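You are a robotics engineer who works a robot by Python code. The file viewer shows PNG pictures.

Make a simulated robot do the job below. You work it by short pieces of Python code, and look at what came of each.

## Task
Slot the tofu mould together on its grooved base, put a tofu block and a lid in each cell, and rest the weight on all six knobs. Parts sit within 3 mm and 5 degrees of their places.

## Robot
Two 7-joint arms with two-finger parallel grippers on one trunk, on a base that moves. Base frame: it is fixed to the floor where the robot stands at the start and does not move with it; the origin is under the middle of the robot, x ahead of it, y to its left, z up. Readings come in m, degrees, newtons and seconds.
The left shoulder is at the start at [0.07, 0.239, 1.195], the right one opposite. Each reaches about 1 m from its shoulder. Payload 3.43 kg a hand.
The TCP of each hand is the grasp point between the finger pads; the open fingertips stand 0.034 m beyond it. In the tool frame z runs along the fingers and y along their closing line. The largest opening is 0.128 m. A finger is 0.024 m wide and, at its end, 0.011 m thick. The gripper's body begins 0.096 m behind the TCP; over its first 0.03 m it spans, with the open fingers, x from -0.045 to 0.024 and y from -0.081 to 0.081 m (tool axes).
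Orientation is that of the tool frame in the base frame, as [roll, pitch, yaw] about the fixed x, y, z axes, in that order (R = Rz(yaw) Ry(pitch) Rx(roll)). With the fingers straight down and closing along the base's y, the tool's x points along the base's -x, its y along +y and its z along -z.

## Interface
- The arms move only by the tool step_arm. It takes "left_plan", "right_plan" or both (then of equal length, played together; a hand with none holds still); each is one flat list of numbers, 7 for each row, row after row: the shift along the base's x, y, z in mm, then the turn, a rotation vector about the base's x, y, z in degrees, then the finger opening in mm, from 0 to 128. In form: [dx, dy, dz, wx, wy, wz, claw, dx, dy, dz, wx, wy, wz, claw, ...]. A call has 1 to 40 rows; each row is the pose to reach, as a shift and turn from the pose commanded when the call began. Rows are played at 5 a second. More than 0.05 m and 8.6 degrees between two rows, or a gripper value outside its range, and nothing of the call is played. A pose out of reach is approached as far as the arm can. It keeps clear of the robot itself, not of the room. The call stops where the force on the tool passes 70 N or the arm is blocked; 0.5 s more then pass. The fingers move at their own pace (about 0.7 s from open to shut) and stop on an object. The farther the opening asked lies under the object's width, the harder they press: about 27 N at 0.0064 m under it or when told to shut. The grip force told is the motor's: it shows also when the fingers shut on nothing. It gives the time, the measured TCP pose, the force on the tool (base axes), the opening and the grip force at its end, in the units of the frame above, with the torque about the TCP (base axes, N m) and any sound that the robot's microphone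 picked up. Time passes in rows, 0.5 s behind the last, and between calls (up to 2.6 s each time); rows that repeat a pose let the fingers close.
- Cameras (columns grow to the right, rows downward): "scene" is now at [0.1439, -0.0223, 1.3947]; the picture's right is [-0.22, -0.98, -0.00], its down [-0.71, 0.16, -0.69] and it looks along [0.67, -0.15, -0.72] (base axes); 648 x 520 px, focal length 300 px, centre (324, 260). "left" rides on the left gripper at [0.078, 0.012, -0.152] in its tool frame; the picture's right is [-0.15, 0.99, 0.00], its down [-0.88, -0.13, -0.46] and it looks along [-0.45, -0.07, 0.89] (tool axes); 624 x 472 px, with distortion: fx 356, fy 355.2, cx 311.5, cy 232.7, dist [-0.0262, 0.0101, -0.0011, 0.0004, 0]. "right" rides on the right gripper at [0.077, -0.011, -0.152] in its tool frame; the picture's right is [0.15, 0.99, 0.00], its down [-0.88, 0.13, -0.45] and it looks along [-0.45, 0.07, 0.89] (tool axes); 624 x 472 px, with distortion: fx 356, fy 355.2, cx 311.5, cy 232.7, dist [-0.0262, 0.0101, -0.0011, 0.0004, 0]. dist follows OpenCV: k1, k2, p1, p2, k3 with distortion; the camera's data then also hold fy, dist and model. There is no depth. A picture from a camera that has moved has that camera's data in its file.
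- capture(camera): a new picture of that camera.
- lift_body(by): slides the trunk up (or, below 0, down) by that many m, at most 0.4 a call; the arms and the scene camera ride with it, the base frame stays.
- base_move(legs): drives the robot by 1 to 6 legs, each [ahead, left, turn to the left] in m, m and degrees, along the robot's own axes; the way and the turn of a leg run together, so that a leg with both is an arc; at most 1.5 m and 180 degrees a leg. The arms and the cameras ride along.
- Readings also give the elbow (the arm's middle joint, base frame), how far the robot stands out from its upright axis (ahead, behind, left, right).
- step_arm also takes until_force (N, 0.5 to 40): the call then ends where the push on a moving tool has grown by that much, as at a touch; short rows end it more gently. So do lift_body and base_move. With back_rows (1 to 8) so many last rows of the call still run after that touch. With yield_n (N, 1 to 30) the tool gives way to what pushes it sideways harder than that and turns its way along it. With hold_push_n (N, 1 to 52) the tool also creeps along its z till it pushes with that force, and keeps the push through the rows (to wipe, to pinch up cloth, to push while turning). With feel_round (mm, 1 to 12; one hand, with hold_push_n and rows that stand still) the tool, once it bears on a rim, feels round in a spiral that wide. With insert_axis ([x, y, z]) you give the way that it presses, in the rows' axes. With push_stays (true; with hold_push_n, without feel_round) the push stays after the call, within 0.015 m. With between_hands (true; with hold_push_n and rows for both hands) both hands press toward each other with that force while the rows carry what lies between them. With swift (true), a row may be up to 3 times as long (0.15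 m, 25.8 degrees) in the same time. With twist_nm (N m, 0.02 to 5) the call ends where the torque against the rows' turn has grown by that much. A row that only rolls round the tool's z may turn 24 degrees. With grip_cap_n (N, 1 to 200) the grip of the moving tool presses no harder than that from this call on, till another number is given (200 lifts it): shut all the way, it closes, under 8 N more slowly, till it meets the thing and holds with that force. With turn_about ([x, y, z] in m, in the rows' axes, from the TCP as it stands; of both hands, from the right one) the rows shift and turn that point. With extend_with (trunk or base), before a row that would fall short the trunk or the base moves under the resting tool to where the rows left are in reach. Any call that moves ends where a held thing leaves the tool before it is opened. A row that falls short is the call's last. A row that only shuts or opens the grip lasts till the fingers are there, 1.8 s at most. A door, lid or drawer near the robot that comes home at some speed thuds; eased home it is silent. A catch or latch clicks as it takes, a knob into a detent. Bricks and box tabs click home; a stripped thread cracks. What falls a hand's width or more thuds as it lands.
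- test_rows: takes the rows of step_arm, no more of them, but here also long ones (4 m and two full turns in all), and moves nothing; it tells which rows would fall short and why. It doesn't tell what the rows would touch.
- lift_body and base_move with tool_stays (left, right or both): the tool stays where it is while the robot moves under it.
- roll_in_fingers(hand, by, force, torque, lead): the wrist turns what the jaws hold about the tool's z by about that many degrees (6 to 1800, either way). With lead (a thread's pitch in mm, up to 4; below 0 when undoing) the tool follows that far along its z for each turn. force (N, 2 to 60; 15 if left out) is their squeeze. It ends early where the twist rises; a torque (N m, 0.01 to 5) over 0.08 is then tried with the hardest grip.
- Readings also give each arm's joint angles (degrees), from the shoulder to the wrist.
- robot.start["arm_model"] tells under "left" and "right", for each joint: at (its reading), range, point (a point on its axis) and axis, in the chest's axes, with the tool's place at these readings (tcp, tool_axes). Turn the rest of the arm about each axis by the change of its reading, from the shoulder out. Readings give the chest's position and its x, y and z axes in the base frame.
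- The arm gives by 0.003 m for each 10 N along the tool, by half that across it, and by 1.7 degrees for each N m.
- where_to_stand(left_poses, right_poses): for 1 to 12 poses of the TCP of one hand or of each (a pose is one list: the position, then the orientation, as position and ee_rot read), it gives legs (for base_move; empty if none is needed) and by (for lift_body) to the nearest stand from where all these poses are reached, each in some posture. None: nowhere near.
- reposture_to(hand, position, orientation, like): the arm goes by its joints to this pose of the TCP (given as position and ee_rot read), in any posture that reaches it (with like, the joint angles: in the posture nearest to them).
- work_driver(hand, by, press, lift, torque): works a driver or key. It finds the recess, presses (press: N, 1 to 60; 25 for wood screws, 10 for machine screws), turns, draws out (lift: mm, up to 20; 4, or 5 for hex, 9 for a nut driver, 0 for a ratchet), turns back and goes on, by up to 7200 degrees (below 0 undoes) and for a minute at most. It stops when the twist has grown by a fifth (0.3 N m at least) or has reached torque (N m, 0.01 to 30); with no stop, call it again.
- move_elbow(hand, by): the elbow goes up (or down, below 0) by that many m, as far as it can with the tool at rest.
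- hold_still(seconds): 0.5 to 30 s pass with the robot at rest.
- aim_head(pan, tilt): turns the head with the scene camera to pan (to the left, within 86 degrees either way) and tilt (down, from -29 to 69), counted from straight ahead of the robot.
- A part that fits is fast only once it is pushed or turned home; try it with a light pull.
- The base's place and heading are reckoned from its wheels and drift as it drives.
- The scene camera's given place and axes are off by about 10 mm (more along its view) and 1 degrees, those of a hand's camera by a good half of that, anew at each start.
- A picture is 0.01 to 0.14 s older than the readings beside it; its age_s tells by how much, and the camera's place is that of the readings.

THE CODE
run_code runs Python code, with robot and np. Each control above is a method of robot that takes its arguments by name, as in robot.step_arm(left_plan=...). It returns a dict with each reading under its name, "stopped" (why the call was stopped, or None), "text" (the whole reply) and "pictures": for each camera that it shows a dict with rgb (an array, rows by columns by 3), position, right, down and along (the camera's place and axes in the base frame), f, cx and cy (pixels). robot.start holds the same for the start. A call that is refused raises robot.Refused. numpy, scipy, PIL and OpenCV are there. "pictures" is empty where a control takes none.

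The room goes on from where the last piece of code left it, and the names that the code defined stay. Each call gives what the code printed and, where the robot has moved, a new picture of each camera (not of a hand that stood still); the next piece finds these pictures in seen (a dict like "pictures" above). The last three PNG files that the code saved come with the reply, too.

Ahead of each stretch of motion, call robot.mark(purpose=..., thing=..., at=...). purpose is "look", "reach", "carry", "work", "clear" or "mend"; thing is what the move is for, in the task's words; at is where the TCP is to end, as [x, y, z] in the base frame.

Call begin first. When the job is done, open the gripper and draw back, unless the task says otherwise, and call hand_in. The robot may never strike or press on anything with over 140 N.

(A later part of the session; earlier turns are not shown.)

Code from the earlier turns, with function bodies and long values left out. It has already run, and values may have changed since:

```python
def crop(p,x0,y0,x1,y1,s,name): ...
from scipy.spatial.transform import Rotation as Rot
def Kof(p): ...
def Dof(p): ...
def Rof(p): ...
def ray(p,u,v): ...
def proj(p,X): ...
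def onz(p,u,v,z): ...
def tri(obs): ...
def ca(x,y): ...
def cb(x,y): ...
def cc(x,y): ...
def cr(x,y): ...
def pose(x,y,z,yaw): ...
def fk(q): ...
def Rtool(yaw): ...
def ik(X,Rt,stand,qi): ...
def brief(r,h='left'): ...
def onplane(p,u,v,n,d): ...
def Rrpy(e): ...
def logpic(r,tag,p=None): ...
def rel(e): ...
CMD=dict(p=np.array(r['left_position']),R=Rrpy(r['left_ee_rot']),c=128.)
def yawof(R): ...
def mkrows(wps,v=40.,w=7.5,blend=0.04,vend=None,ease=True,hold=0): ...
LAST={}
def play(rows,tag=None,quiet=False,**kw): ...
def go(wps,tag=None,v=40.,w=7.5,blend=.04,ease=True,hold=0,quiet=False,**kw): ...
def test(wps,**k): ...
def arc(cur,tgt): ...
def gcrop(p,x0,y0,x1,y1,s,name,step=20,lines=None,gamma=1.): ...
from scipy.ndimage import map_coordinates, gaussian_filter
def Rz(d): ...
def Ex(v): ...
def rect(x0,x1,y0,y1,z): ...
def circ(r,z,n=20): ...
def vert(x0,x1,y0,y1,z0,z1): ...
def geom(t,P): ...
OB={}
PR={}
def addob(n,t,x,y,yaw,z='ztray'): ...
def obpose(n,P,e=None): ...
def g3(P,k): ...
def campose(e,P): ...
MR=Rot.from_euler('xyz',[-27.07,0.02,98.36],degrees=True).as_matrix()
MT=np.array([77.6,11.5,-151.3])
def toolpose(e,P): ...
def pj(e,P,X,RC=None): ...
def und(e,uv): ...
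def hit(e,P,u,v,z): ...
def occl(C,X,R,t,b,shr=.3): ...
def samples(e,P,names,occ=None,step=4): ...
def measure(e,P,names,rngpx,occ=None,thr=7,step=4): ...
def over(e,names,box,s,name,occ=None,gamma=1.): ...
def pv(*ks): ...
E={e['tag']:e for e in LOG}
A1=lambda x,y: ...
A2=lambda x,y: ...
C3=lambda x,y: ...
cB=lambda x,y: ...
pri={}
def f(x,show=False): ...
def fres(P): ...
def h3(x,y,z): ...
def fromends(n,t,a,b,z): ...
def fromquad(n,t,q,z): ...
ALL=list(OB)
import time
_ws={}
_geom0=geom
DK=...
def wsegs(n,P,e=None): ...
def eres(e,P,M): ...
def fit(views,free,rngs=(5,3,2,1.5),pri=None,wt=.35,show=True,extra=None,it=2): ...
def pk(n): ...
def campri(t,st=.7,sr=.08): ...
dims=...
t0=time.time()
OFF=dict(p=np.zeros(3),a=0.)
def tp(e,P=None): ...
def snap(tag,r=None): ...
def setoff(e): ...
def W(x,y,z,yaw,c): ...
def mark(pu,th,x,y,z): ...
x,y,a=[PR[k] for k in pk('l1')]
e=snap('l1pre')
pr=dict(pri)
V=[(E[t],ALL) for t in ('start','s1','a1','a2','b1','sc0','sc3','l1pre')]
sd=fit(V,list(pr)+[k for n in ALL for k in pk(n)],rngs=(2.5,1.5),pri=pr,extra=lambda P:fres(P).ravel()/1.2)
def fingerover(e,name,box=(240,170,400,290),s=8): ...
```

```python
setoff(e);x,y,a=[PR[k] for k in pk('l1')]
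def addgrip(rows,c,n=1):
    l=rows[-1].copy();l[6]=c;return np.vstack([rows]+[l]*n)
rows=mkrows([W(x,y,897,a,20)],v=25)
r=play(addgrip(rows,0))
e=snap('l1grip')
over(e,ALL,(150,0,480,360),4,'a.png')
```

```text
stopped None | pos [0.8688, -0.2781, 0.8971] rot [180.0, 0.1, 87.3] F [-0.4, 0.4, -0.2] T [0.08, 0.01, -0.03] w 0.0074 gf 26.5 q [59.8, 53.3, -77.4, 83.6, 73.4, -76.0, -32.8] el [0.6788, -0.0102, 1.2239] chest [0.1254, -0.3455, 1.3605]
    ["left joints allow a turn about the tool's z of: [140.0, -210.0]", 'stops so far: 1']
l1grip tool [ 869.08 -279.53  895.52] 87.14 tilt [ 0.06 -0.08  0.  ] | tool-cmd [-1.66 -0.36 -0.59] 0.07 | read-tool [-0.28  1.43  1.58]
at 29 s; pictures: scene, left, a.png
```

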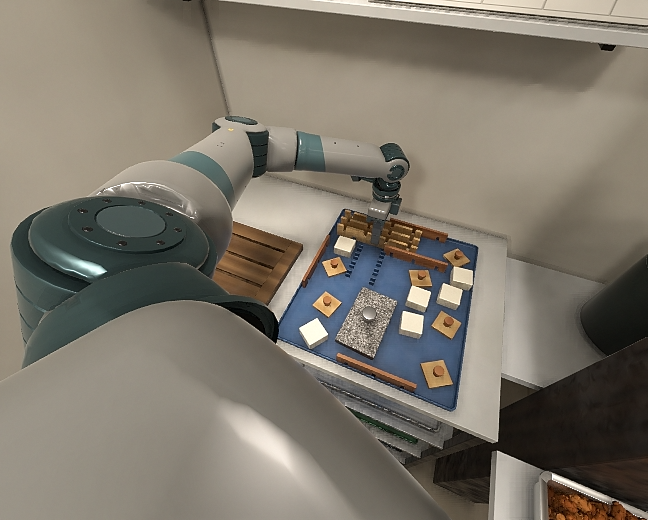

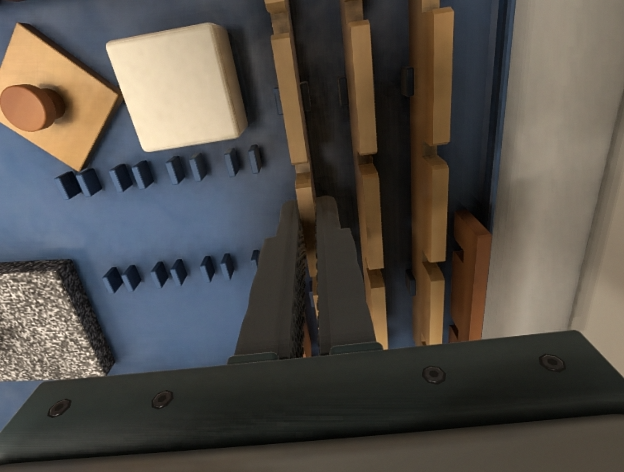

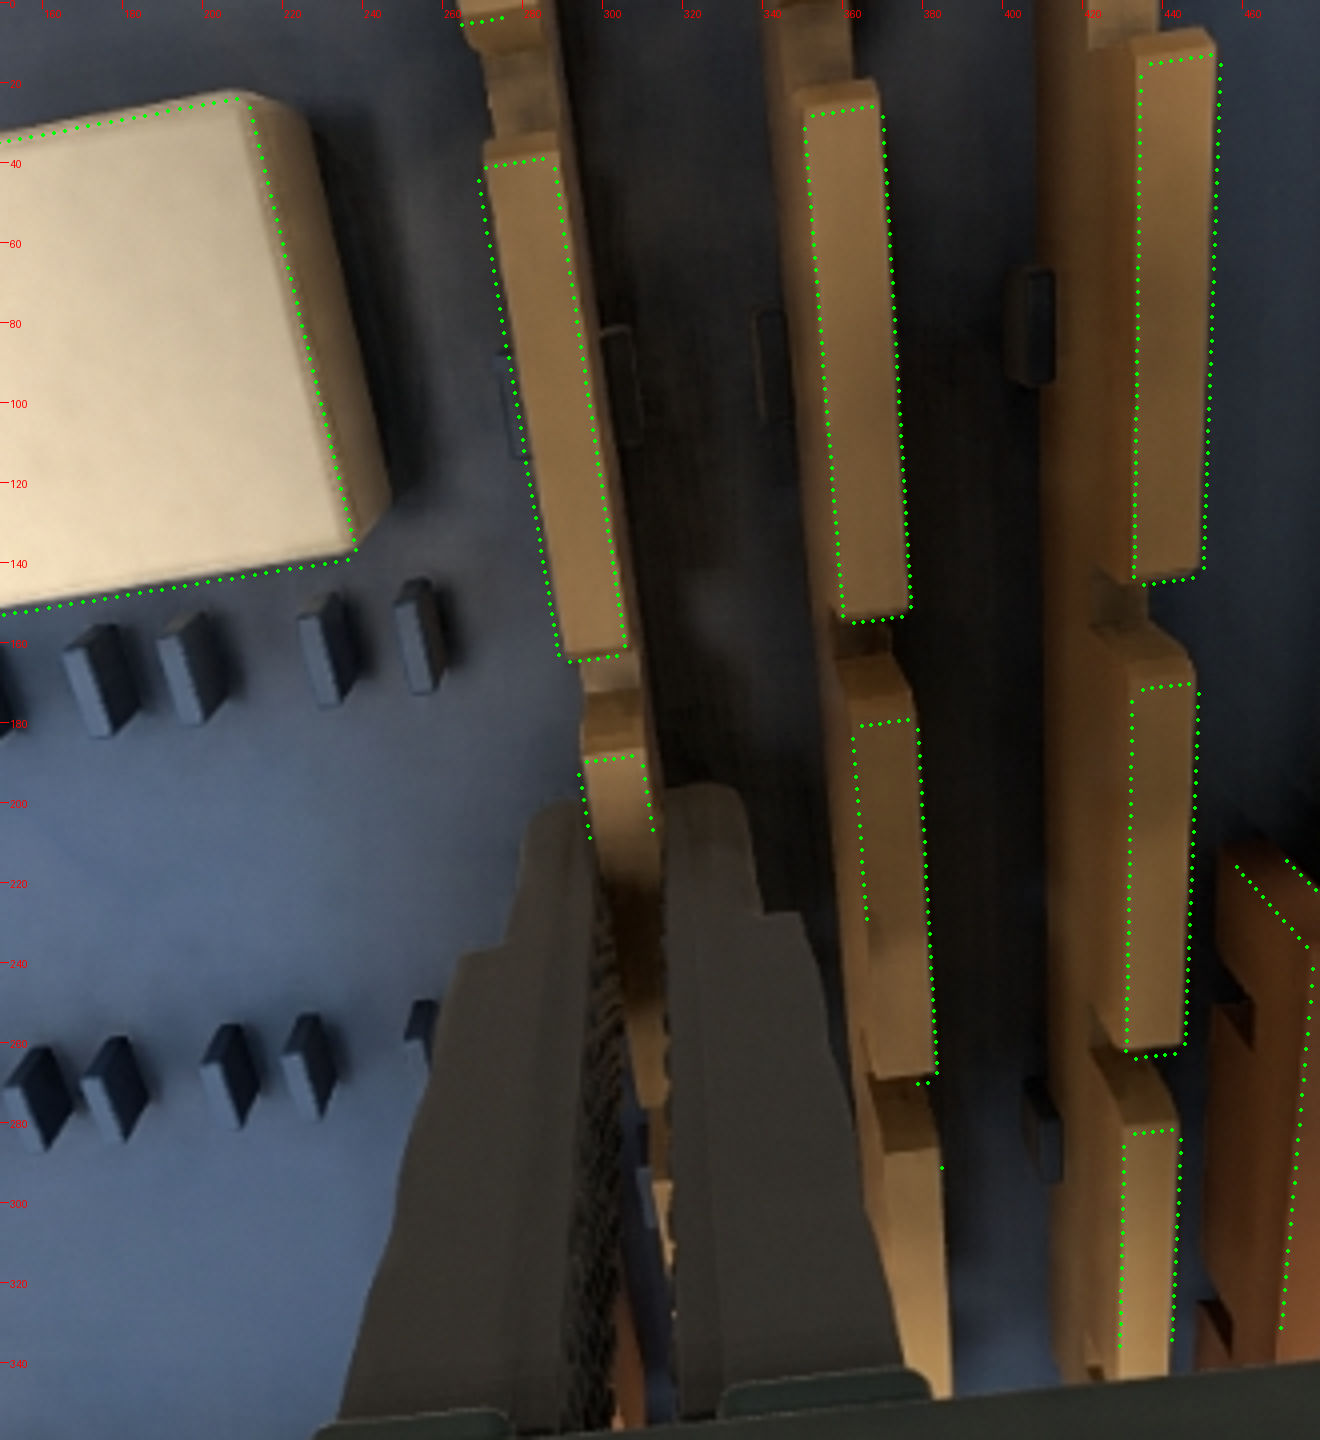

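```python
def locate(e,names,occ=None,rngs=(4,2.5,1.5),free=(),pri2=None):
    pr=campri(e['tag'],1.0,.1);pr.update(pri2 or {})
    sd=fit([(e,names,occ if occ is not None else ALL)],list(dict.fromkeys(list(pr)+list(free))),rngs=rngs,pri=pr)
    t,y,tl=tp(e);print(e['tag'],'refined tool',np.round(t,2),round(y,2),np.round(tl,2),'corr',np.round(g3(PR,e['tag']+':t'),2),np.round(g3(PR,e['tag']+':r'),2));return sd
def grab(n,e):
    R,t=obpose(n,PR);Rt,tt=toolpose(e,PR);F=Rt@np.diag([1,-1,-1.]);Rl=F.T@R;tl=F.T@(t-tt)
    yw,ry,rx=Rot.from_matrix(Rl).as_euler('ZYX',degrees=True)
    OB[n]['held']=True;OB[n]['z']=n+'.z';PR.update({n+'.x':tl[0],n+'.y':tl[1],n+'.z':tl[2],n+'.a':yw,n+'.rx':0.,n+'.ry':ry})
    print('held',n,np.round(tl,2),round(yw,2),round(rx,2),round(ry,2))
def hk(n): return [n+k for k in ('.x','.y','.z','.a','.rx','.ry')]
def others(*n): return [k for k in ALL if k not in n]
locate(e,['l2','l3','cf','k2','t2'])
grab('l1',e)
sd=fit([(e,['l1'],ALL)],['l1.x','l1.y','l1.a'],rngs=(3,2,1.5),pri={'l1.x':(PR['l1.x'],1)});pv(*hk('l1'));print(sd)
def basept(u,v): return Rz(PR['base.a'])[:2,:2]@[u,v]+[PR['base.x'],PR['base.y']]
def toolfor(n,xy,a):
    """tool x,y,yaw that puts the held part's centre at xy with yaw a"""
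    ty=a-PR[n+'.a'];q=np.array(xy)-Rz(ty)[:2,:2]@[PR[n+'.x'],PR[n+'.y']];return q[0],q[1],ty
setoff(e);t,y0,_=tp(e)
X,Y,A=toolfor('l1',basept(0,66),PR['base.a']);print(X,Y,A)
wp=[W(t[0],t[1],985,y0,0),W(X,Y,975,A,0),W(X,Y,PR['zb']+10-PR['l1.z'],A,0)]
print(wp);test(wp)
```

```text
l1grip 534 med 0.16; 
l1grip refined tool [ 869.12 -280.43  896.43] 87.12 [ 0.06 -0.08  0.  ] corr [ 0.07 -0.9   0.91] [-0.    0.   -0.02]
held l1 [ -0.61   0.82 -52.43] -0.09 -0.06 -0.08
l1grip 89 med 0.19; 
{'l1.x': -0.84, 'l1.y': 0.33, 'l1.z': np.float64(-52.43), 'l1.a': -0.29, 'l1.rx': 0.0, 'l1.ry': np.float64(-0.08)}
{'l1.x': np.float64(0.14114409133289035), 'l1.y': np.float64(0.19954919057172227), 'l1.a': np.float64(0.175072512789138)}
610.2171730578908 91.07673461853942 86.85014601969603
[(np.float64(0.8707428699448626), np.float64(-0.279164067708113), np.float64(0.9846754351460463), np.float64(87.07161538870504), 0), (np.float64(0.6118372361175526), np.float64(0.09233778863769161), np.float64(0.9746754351460463), np.float64(86.80344246193745), 0), (np.float64(0.6118372361175526), np.float64(0.09233778863769161), np.float64(0.9213628990808058), np.float64(86.80344246193745), 0)]
every row is in reach
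at 29 s; pictures: scene
```

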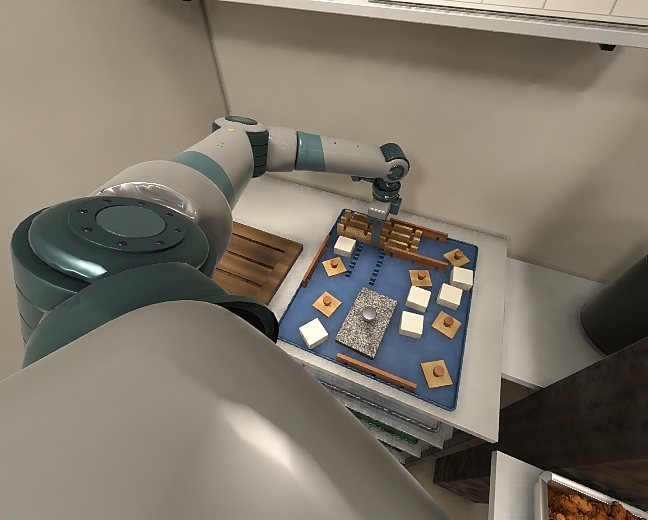

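```python
mark('carry','first long wall, into the near groove',X,Y,904)
r=go(wp,blend=.04)
e=snap('l1over')
locate(e,['base'])
over(e,['base','l1'],(130,0,624,380),3,'a.png',occ=ALL)
```

```text
stopped None | pos [0.6108, 0.0904, 0.9215] rot [-179.9, -0.1, 86.7] F [0.0, -0.6, 0.3] T [0.04, 0.03, 0.05] w 0.0074 gf 27.2 q [46.4, 106.5, -99.0, 118.7, 71.9, -40.1, -43.8] el [0.4506, 0.2274, 1.4234] chest [0.1234, -0.3441, 1.364]
    ["left joints allow a turn about the tool's z of: [130.0, -220.0]", 'stops so far: 1']
l1over tool [610.73  91.11 920.05] 86.63 tilt [ 0.03  0.26 -0.  ] | tool-cmd [-1.11 -1.23 -1.31] -0.17 | read-tool [ 0.07 -0.71  1.45]
l1over 521 med 0.23; 
l1over refined tool [613.29  91.53 920.79] 86.65 [ 0.04  0.27 -0.  ] corr [2.55 0.4  0.75] [0.01 0.01 0.02]
at 33 s; pictures: scene, left, a.png
```

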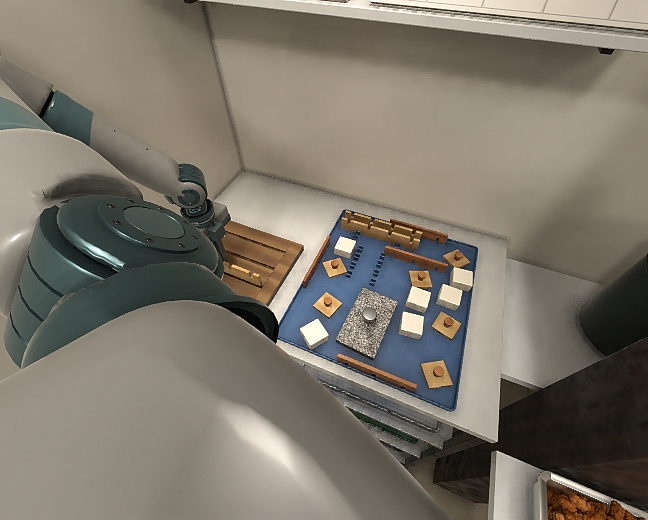

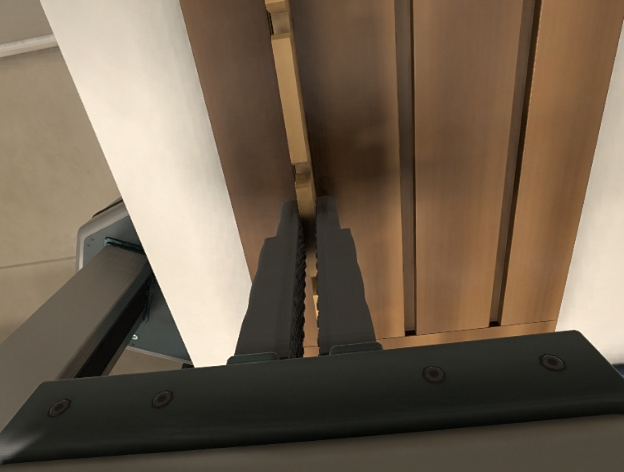

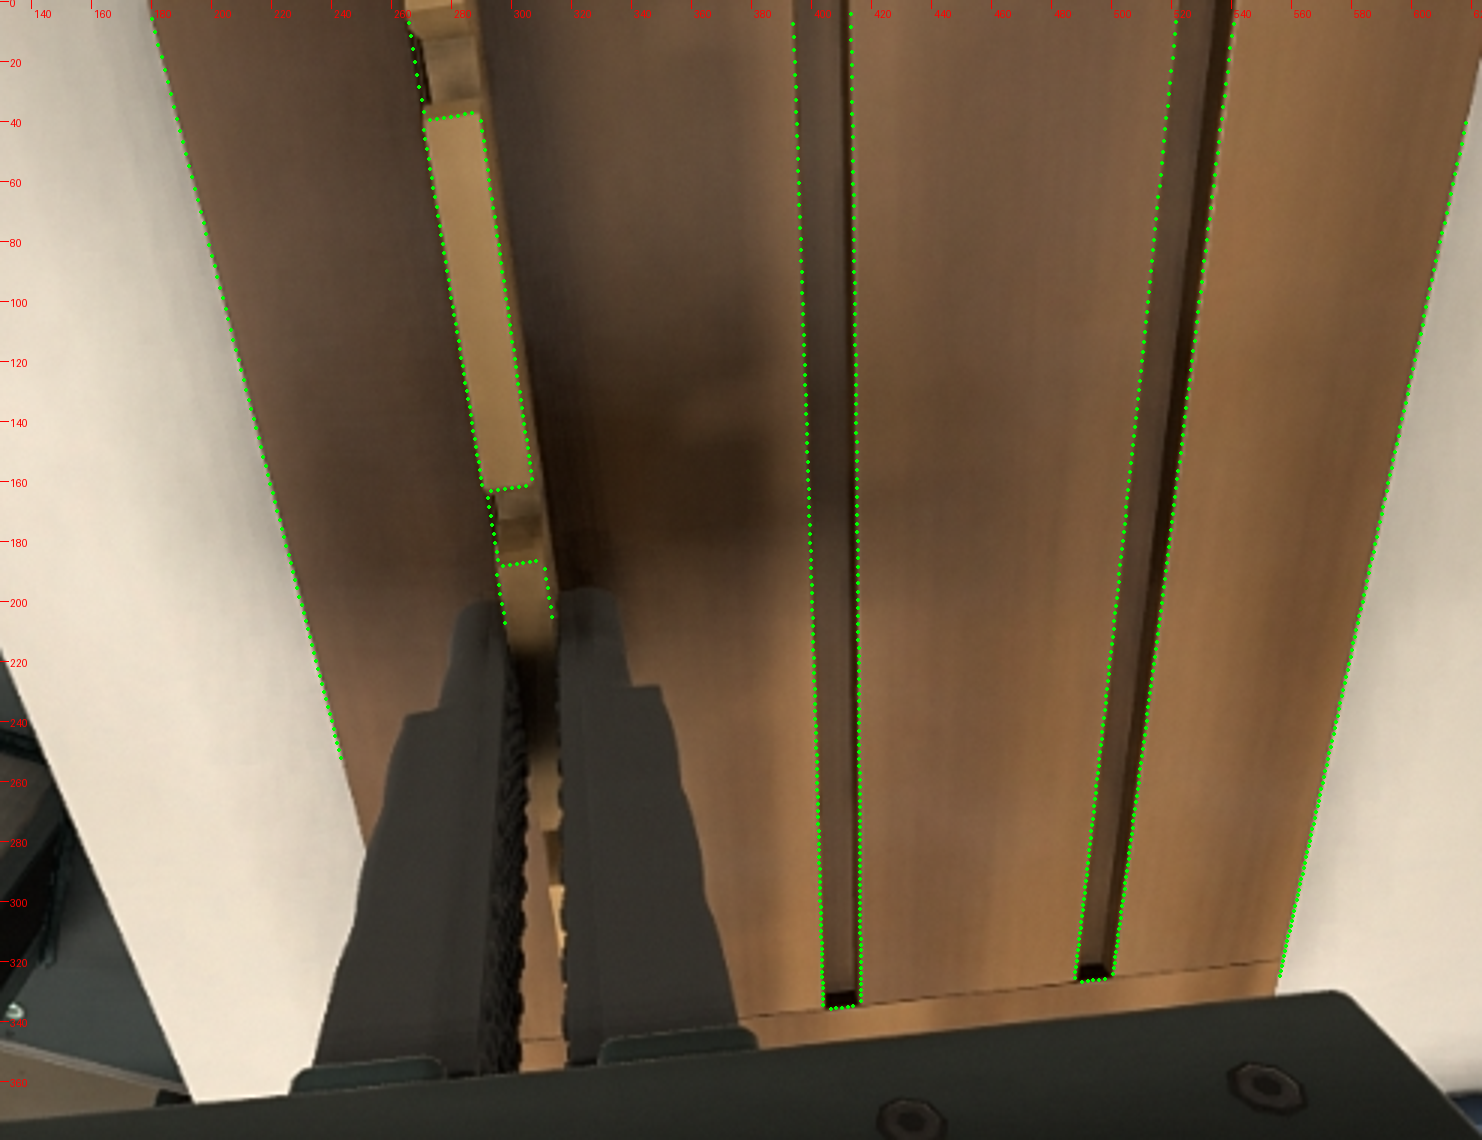

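```python
def geom(t,P):
    s,b=_geom0(t,P)
    if t in('long','cross'):
        a,h=(P['lL']/2,P['lT']/2) if t=='long' else (P['cL']/2,P['cT']/2)
        if t=='long': s=s+rect(-a,a,-h,h,0)
        else:
            c=np.array([-1,0,1])*P['pitch2'];xs=np.r_[-a,np.c_[c-6.5,c+6.5].ravel(),a].reshape(4,2)
            for x0,x1 in xs: s=s+[[(x0,-h,0),(x1,-h,0)],[(x0,h,0),(x1,h,0)]]
    return s,b
_ws.clear()
# height of the tray floor from the walls' bottom edges, keeping the tops fixed
zs=[]
top={k:PR['ztray']+PR[k] for k in ('cH','lH','kT','kH','tH','wT','wH')}
for z in np.arange(840,847.1,.5):
    P=dict(PR);P['ztray']=z
    for k in top:P[k]=top[k]-z
    sc_=[]
    for t in ('a1','a2','b1','l1pre','l1grip'):
        for n,I,m,_ in measure(E[t],P,['l2','l3','cl','cm','cf'],1.5,others('l1')):
            k=(I>=24) if n[0]=='l' else (I>=8)
            if k.sum(): sc_+=list(np.exp(-(eres(E[t],P,[(n,I[k],m[k],None)])/.4)**2))
    zs.append((z,round(sum(sc_),1)))
print(zs)
gcrop(E['l1grip']['p'],380,130,520,345,6,'a.png',gamma=.6)
gcrop(E['l1over']['p'],250,0,330,210,6,'b.png',gamma=.7)
```

```text
[(np.float64(840.0), np.float64(309.2)), (np.float64(840.5), np.float64(359.5)), (np.float64(841.0), np.float64(347.2)), (np.float64(841.5), np.float64(288.5)), (np.float64(842.0), np.float64(224.6)), (np.float64(842.5), np.float64(170.1)), (np.float64(843.0), np.float64(138.5)), (np.float64(843.5), np.float64(123.7)), (np.float64(844.0), np.float64(105.8)), (np.float64(844.5), np.float64(89.0)), (np.float64(845.0), np.float64(76.6)), (np.float64(845.5), np.float64(67.4)), (np.float64(846.0), np.float64(58.9)), (np.float64(846.5), np.float64(50.8)), (np.float64(847.0), np.float64(44.3))]
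at 33 s; pictures: a.png, b.png
```

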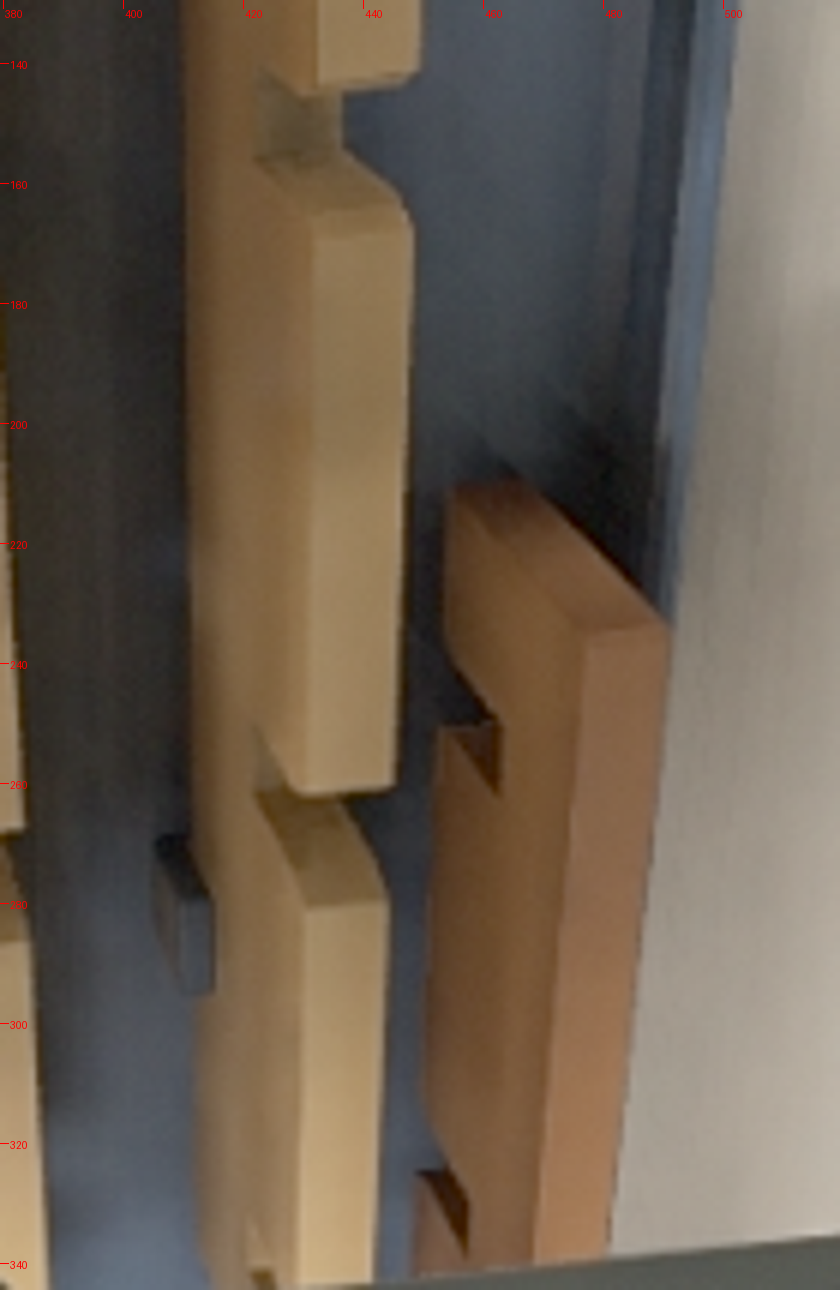

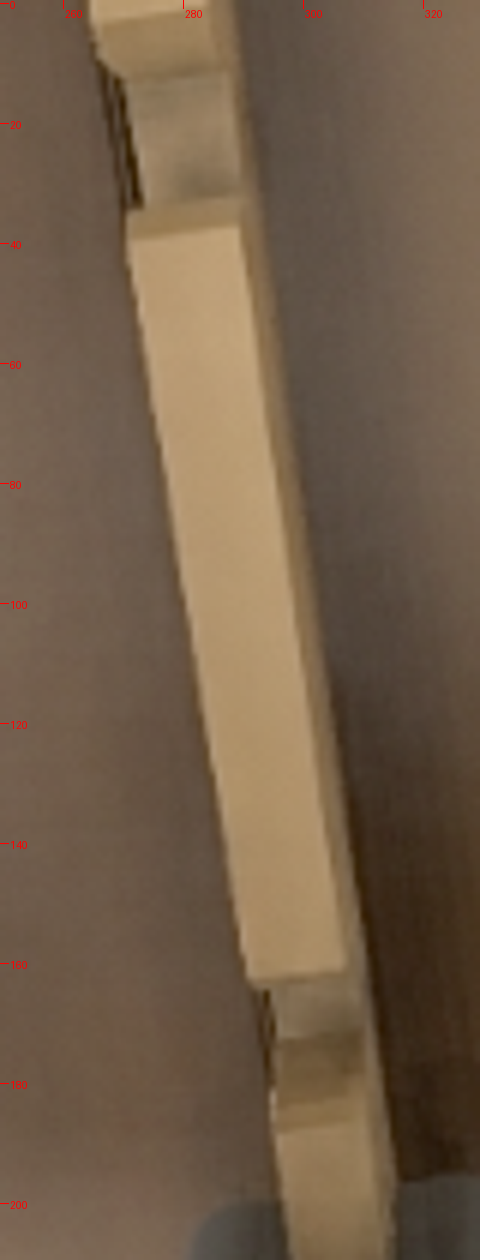

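```python
dz=PR['ztray']-840.7;PR['ztray']=840.7
for k in top:PR[k]=top[k]-840.7
PR['l1.z']-=dz
def heldworld(n,e):
    R,t=obpose(n,PR,e);Rb=Rz(PR['base.a']);l=Rb.T@(t-[PR['base.x'],PR['base.y'],PR['zb']]);yw,ry,rx=Rot.from_matrix(Rb.T@R).as_euler('ZYX',degrees=True)
    print(n,'in base frame u,v,h',np.round(l,2),'yaw',round(yw,2),'pitch',round(ry,2),'roll',round(rx,2));return l,yw
sd=fit([(E['l1grip'],['l1'],ALL),(e,['l1'],ALL)],['l1.x','l1.y','l1.a','l1.rx'],rngs=(2,1.5),pri={'l1.rx':(0,.3),'l1.a':(0,.3)});pv(*hk('l1'));print(sd)
locate(e,['base'],rngs=(1.5,));heldworld('l1',e)
setoff(e);X,Y,A=toolfor('l1',basept(0,66),PR['base.a'])
r=go([W(X,Y,PR['zb']+3-PR['l1.z'],A,0)],v=5,hold=1)
e=snap('l1over2');locate(e,['base']);heldworld('l1',e)
```

```text
l1grip 126 med 0.17; l1over 125 med 0.15; 
{'l1.x': -0.84, 'l1.y': 0.44, 'l1.z': np.float64(-55.73), 'l1.a': -0.25, 'l1.rx': 0.2, 'l1.ry': np.float64(-0.08)}
{'l1.x': np.float64(0.09809857094075546), 'l1.y': np.float64(0.12491867236825671), 'l1.a': np.float64(0.09270522433476351), 'l1.rx': np.float64(0.11191893952607757)}
l1over 522 med 0.23; 
l1over refined tool [613.29  91.53 920.79] 86.65 [ 0.04  0.27 -0.  ] corr [2.55 0.41 0.75] [0.01 0.01 0.02]
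l1 in base frame u,v,h [ 0.91 63.1   5.8 ] yaw -0.17 pitch -0.35 roll 0.24
stopped None | pos [0.6087, 0.0906, 0.9196] rot [-179.9, -0.1, 86.7] F [-0.3, 0.5, -1.9] T [0.02, 0.0, 0.0] w 0.0074 gf 27.1 q [46.2, 106.4, -99.5, 119.0, 71.1, -39.7, -43.0] el [0.4477, 0.2291, 1.4212] chest [0.1238, -0.3441, 1.364]
    ["left joints allow a turn about the tool's z of: [130.0, -220.0]", 'stops so far: 1']
l1over2 tool [607.21  89.63 917.93] 86.68 tilt [ 0.2   0.23 -0.  ] | tool-cmd [-1.65 -2.24 -0.63] -0.3 | read-tool [1.49 0.97 1.67]
l1over2 523 med 0.27; 
l1over2 refined tool [609.84  90.75 918.09] 86.71 [ 0.13  0.28 -0.  ] corr [2.37 1.01 0.25] [ 0.04 -0.07  0.04]
l1 in base frame u,v,h [-0.07 66.59  3.11] yaw -0.11 pitch -0.36 roll 0.34
at 34 s; pictures: scene
```

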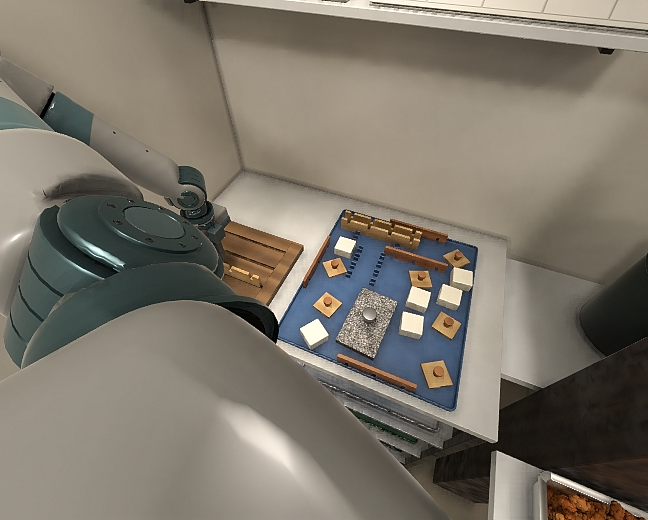

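```python
def byedge(e,n,rg=1.5):
    for _,I,m,_2 in measure(e,PR,[n],rg,ALL):
        r_=eres(e,PR,[(n,I,m,None)]);print({int(i):(int((I==i).sum()),round(float(np.median(r_[I==i])),2)) for i in np.unique(I)})
byedge(e,'base')
setoff(e)
mark('work','first long wall, down into its groove',X,Y,PR['zb']-7-PR['l1.z'])
r=go([W(X,Y,PR['zb']-10-PR['l1.z'],A,0)],v=2.5,ease=False,until_force=5)
e=snap('l1in');locate(e,['base']);heldworld('l1',e)
```

```text
{0: (81, 0.03), 2: (56, -0.03), 4: (89, -0.27), 6: (89, -0.45), 7: (4, 0.38), 8: (89, -0.35), 10: (89, -0.19), 11: (4, 0.26), 12: (26, 0.36)}
stopped stopped in row 5 (left hand): the force on the tool changed by as much as was asked; the commanded pose now lies on the row's line, as far along as the tool got | pos [0.6069, 0.0901, 0.9127] rot [180.0, 0.3, 87.1] F [0.4, 0.2, -1.3] T [-0.09, -0.02, -0.01] w 0.0074 gf 27.1 q [45.8, 105.8, -100.1, 118.3, 70.7, -38.4, -42.4] el [0.4504, 0.2283, 1.4182] chest [0.1249, -0.3437, 1.3642]
    ["left joints allow a turn about the tool's z of: [130.0, -220.0]", 'stops so far: 1', "stopped in row 5 (left hand): the force on the tool changed by as much as was asked; the commanded pose now lies on the row's line, as far along as the tool got"]
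l1in tool [606.16  90.04 912.25] 87.03 tilt [ 0.04 -0.18  0.  ] | tool-cmd [-0.74 -0.06 -0.45] -0.07 | read-tool [0.74 0.06 0.45]
l1in 513 med 0.24; 
l1in refined tool [609.54  89.94 910.65] 86.99 [ 0.   -0.14  0.  ] corr [ 3.32 -0.2  -1.54] [ 0.03 -0.04 -0.03]
l1 in base frame u,v,h [-1.31 66.71 -4.33] yaw 0.17 pitch 0.06 roll 0.21
at 35 s; pictures: scene, left
```

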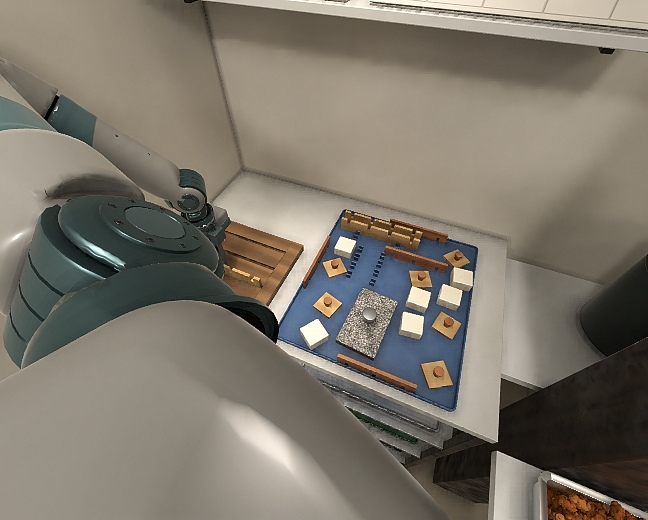

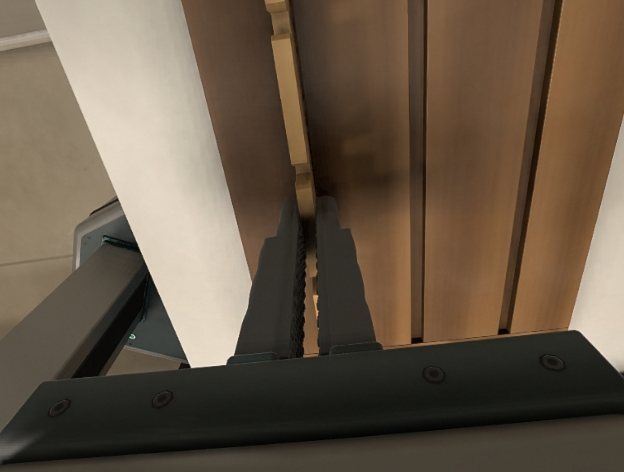

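```python
Rb=Rz(PR['base.a']);ob=np.array([PR['base.x'],PR['base.y'],PR['zb']])
for u in (-60,0,60):
    ds=np.arange(-3,12.1,1.);X3=np.array([[u,-71,-d] for d in ds])@Rb.T+ob
    uv=pj(e,PR,X3)[0];g=e['p']['rgb'].astype(float).mean(2)
    print(u,np.round(map_coordinates(g,[uv[:,1],uv[:,0]],order=1)))
gcrop(e['p'],470,260,580,350,10,'a.png',gamma=.6)
gcrop(e['p'],250,0,330,210,6,'b.png',gamma=.7)
```

```text
-60 [117. 119. 117.  96.  55.  39.  37.  37.  36.  39.  50.  56.  56.  60.  62.  63.]
0 [106. 107. 109.  91.  37.  25.  24.  23.  21.  29.  46.  54.  56.  60.  64.  65.]
60 [113. 116. 128.  94.  44.  33.  33.  32.  31.  36.  59.  65.  67.  69.  69.  69.]
at 35 s; pictures: a.png, b.png
```

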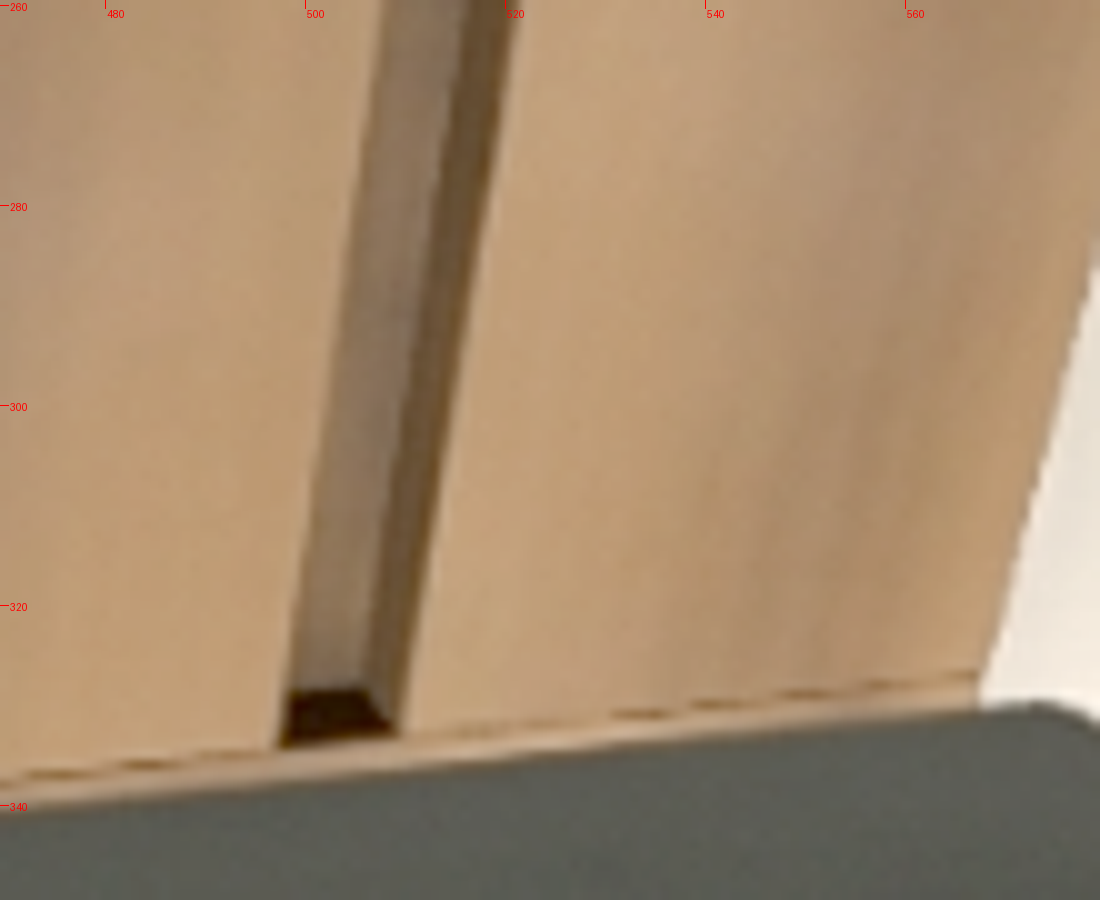

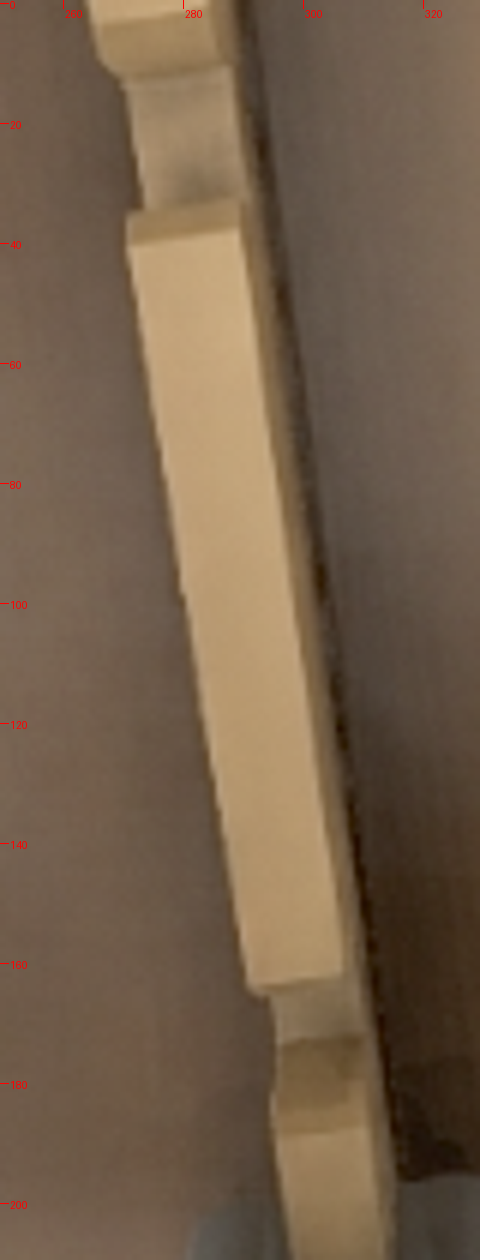

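```python
w_=W(X,Y,0,A,0);CMD['p']=np.array([w_[0],w_[1],CMD['p'][2]]);CMD['R']=Rtool(w_[3]);e['cmd']=(CMD['p']*1000,w_[3])
def play(rows,tag=None,quiet=False,**kw):
    r=robot.step_arm(left_plan=[float(round(x,3)) for x in np.array(rows).ravel()],**kw)
    st=r['stopped']
    if st is None:
        CMD['p']=CMD['p']+rows[-1][:3]/1000;CMD['R']=Rot.from_rotvec(rows[-1][3:6],degrees=True).as_matrix()@CMD['R'];CMD['c']=float(rows[-1][6])
    elif "row's line" in st:
        i=int(st.split('row ')[1].split()[0].rstrip(':,'))-1;a=rows[i-1] if i else np.zeros(7);b=rows[i];d=(b-a)[:3]
        m=(np.array(r['left_position'])-CMD['p'])*1000;s=(m-a[:3])@d/max(d@d,1e-9)
        CMD['p']=CMD['p']+(a[:3]+s*d)/1000;CMD['R']=Rot.from_rotvec(b[3:6],degrees=True).as_matrix()@CMD['R'];CMD['c']=float(b[6])
    else:
        CMD['p']=np.array(r['left_position']);CMD['R']=Rrpy(r['left_ee_rot'])
    LAST['r']=r
    if not quiet: brief(r)
    return r
def brief(r,h='left'):
    print('pos',r[h+'_position'],'rot',r[h+'_ee_rot'],'F',r[h+'_contact_force'],'T',r[h+'_torque'],'w',r[h+'_grip_width'],'gf',r[h+'_grip_force'],'q',np.round(r[h+'_joint angles']),'el',np.round(r[h+'_elbow'],2))
    ex=[l for l in r['text'].split('\n') if not any(l.startswith(k) for k in ('left_','right_','clock','trunk','robot x','stands','chest','head','left joints','stops so'))]
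    if ex: print('   ',ex)
def relrows(*rs): return np.array([[x,y,z,0,0,0,c] for x,y,z,c in rs],float)
r=play(relrows((0.3,.4,-1.5,0),(0.3,.6,-3.2,0),(0.3,.6,-3.2,0),(0.3,.6,-3.2,0)),until_force=12)
e=snap('l1in2');locate(e,['base']);heldworld('l1',e)
```

```text
pos [0.6079, 0.0918, 0.9113] rot [-179.9, 0.1, 87.1] F [0.9, -3.0, 1.6] T [-0.06, 0.02, 0.02] w 0.0074 gf 26.2 q [  46.  106. -100.  118.   71.  -38.  -42.] el [0.45 0.23 1.42]
l1in2 tool [606.67  89.99 912.02] 87.1 tilt [ 0.08 -0.07  0.  ] | tool-cmd [-2.98 -2.79  2.52] 0.03 | read-tool [ 1.23  1.81 -0.72]
l1in2 513 med 0.22; 
l1in2 refined tool [610.09  89.89 910.66] 87.08 [ 0.05 -0.04  0.  ] corr [ 3.37 -0.2  -1.3 ] [ 0.03 -0.03 -0.03]
l1 in base frame u,v,h [-1.22 66.2  -4.33] yaw 0.26 pitch -0.04 roll 0.26
at 36 s; pictures: scene
```

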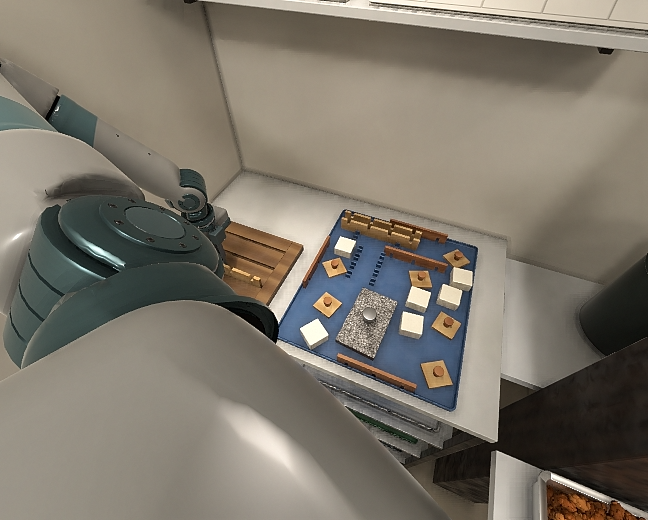

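```python
mark('clear','first long wall',X,Y,925)
r=play(relrows((0,-.6,1.5,22),(0,-.6,1.5,22),(0,-.6,10,22),(0,-.6,20,22)))
e=snap('l1rel');locate(e,['base'],occ=others('l1'))
def release(n,e):
    R,t=obpose(n,PR,e);OB[n]['held']=False
    PR.update({n+'.x':t[0],n+'.y':t[1],n+'.z':t[2],n+'.a':yawof(R),n+'.rx':0.,n+'.ry':0.})
release('l1',E['l1in2'])
OB['l1']['skip']=range(20,28)
sd=fit([(e,['l1'],ALL)],hk('l1'),rngs=(3,2,1.5),pri={'l1.rx':(0,.01),'l1.ry':(0,.5)});heldworld('l1',e);print(sd)
over(e,['base','l1'],(130,0,624,380),3,'a.png',occ=ALL)
```

```text
pos [0.6084, 0.0902, 0.9297] rot [-179.9, 0.0, 87.1] F [-0.1, -0.5, 0.1] T [-0.01, 0.01, 0.06] w 0.0219 gf 0.0 q [ 46. 108. -98. 120.  73. -40. -44.] el [0.44 0.23 1.43]
l1rel tool [607.03  89.71 928.61] 87.09 tilt [ 0.09 -0.07  0.  ] | tool-cmd [-2.62 -2.47 -0.89] 0.01 | read-tool [1.37 0.49 1.09]
l1rel 520 med 0.23; 
l1rel refined tool [610.26  89.83 928.31] 87.08 [ 0.06 -0.06  0.  ] corr [ 3.16  0.09 -0.28] [ 0.01 -0.03 -0.01]
l1rel 154 med 0.11; 
l1 in base frame u,v,h [-0.9  66.12 -6.37] yaw 0.11 pitch -0.04 roll -0.0
{'l1.x': np.float64(0.07467175196210031), 'l1.y': np.float64(0.2504595849175513), 'l1.z': np.float64(0.4128654230672483), 'l1.a': np.float64(0.06369579656203196), 'l1.rx': np.float64(0.009999991299288845), 'l1.ry': np.float64(0.31270544481177653)}
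at 38 s; pictures: scene, left, a.png
```

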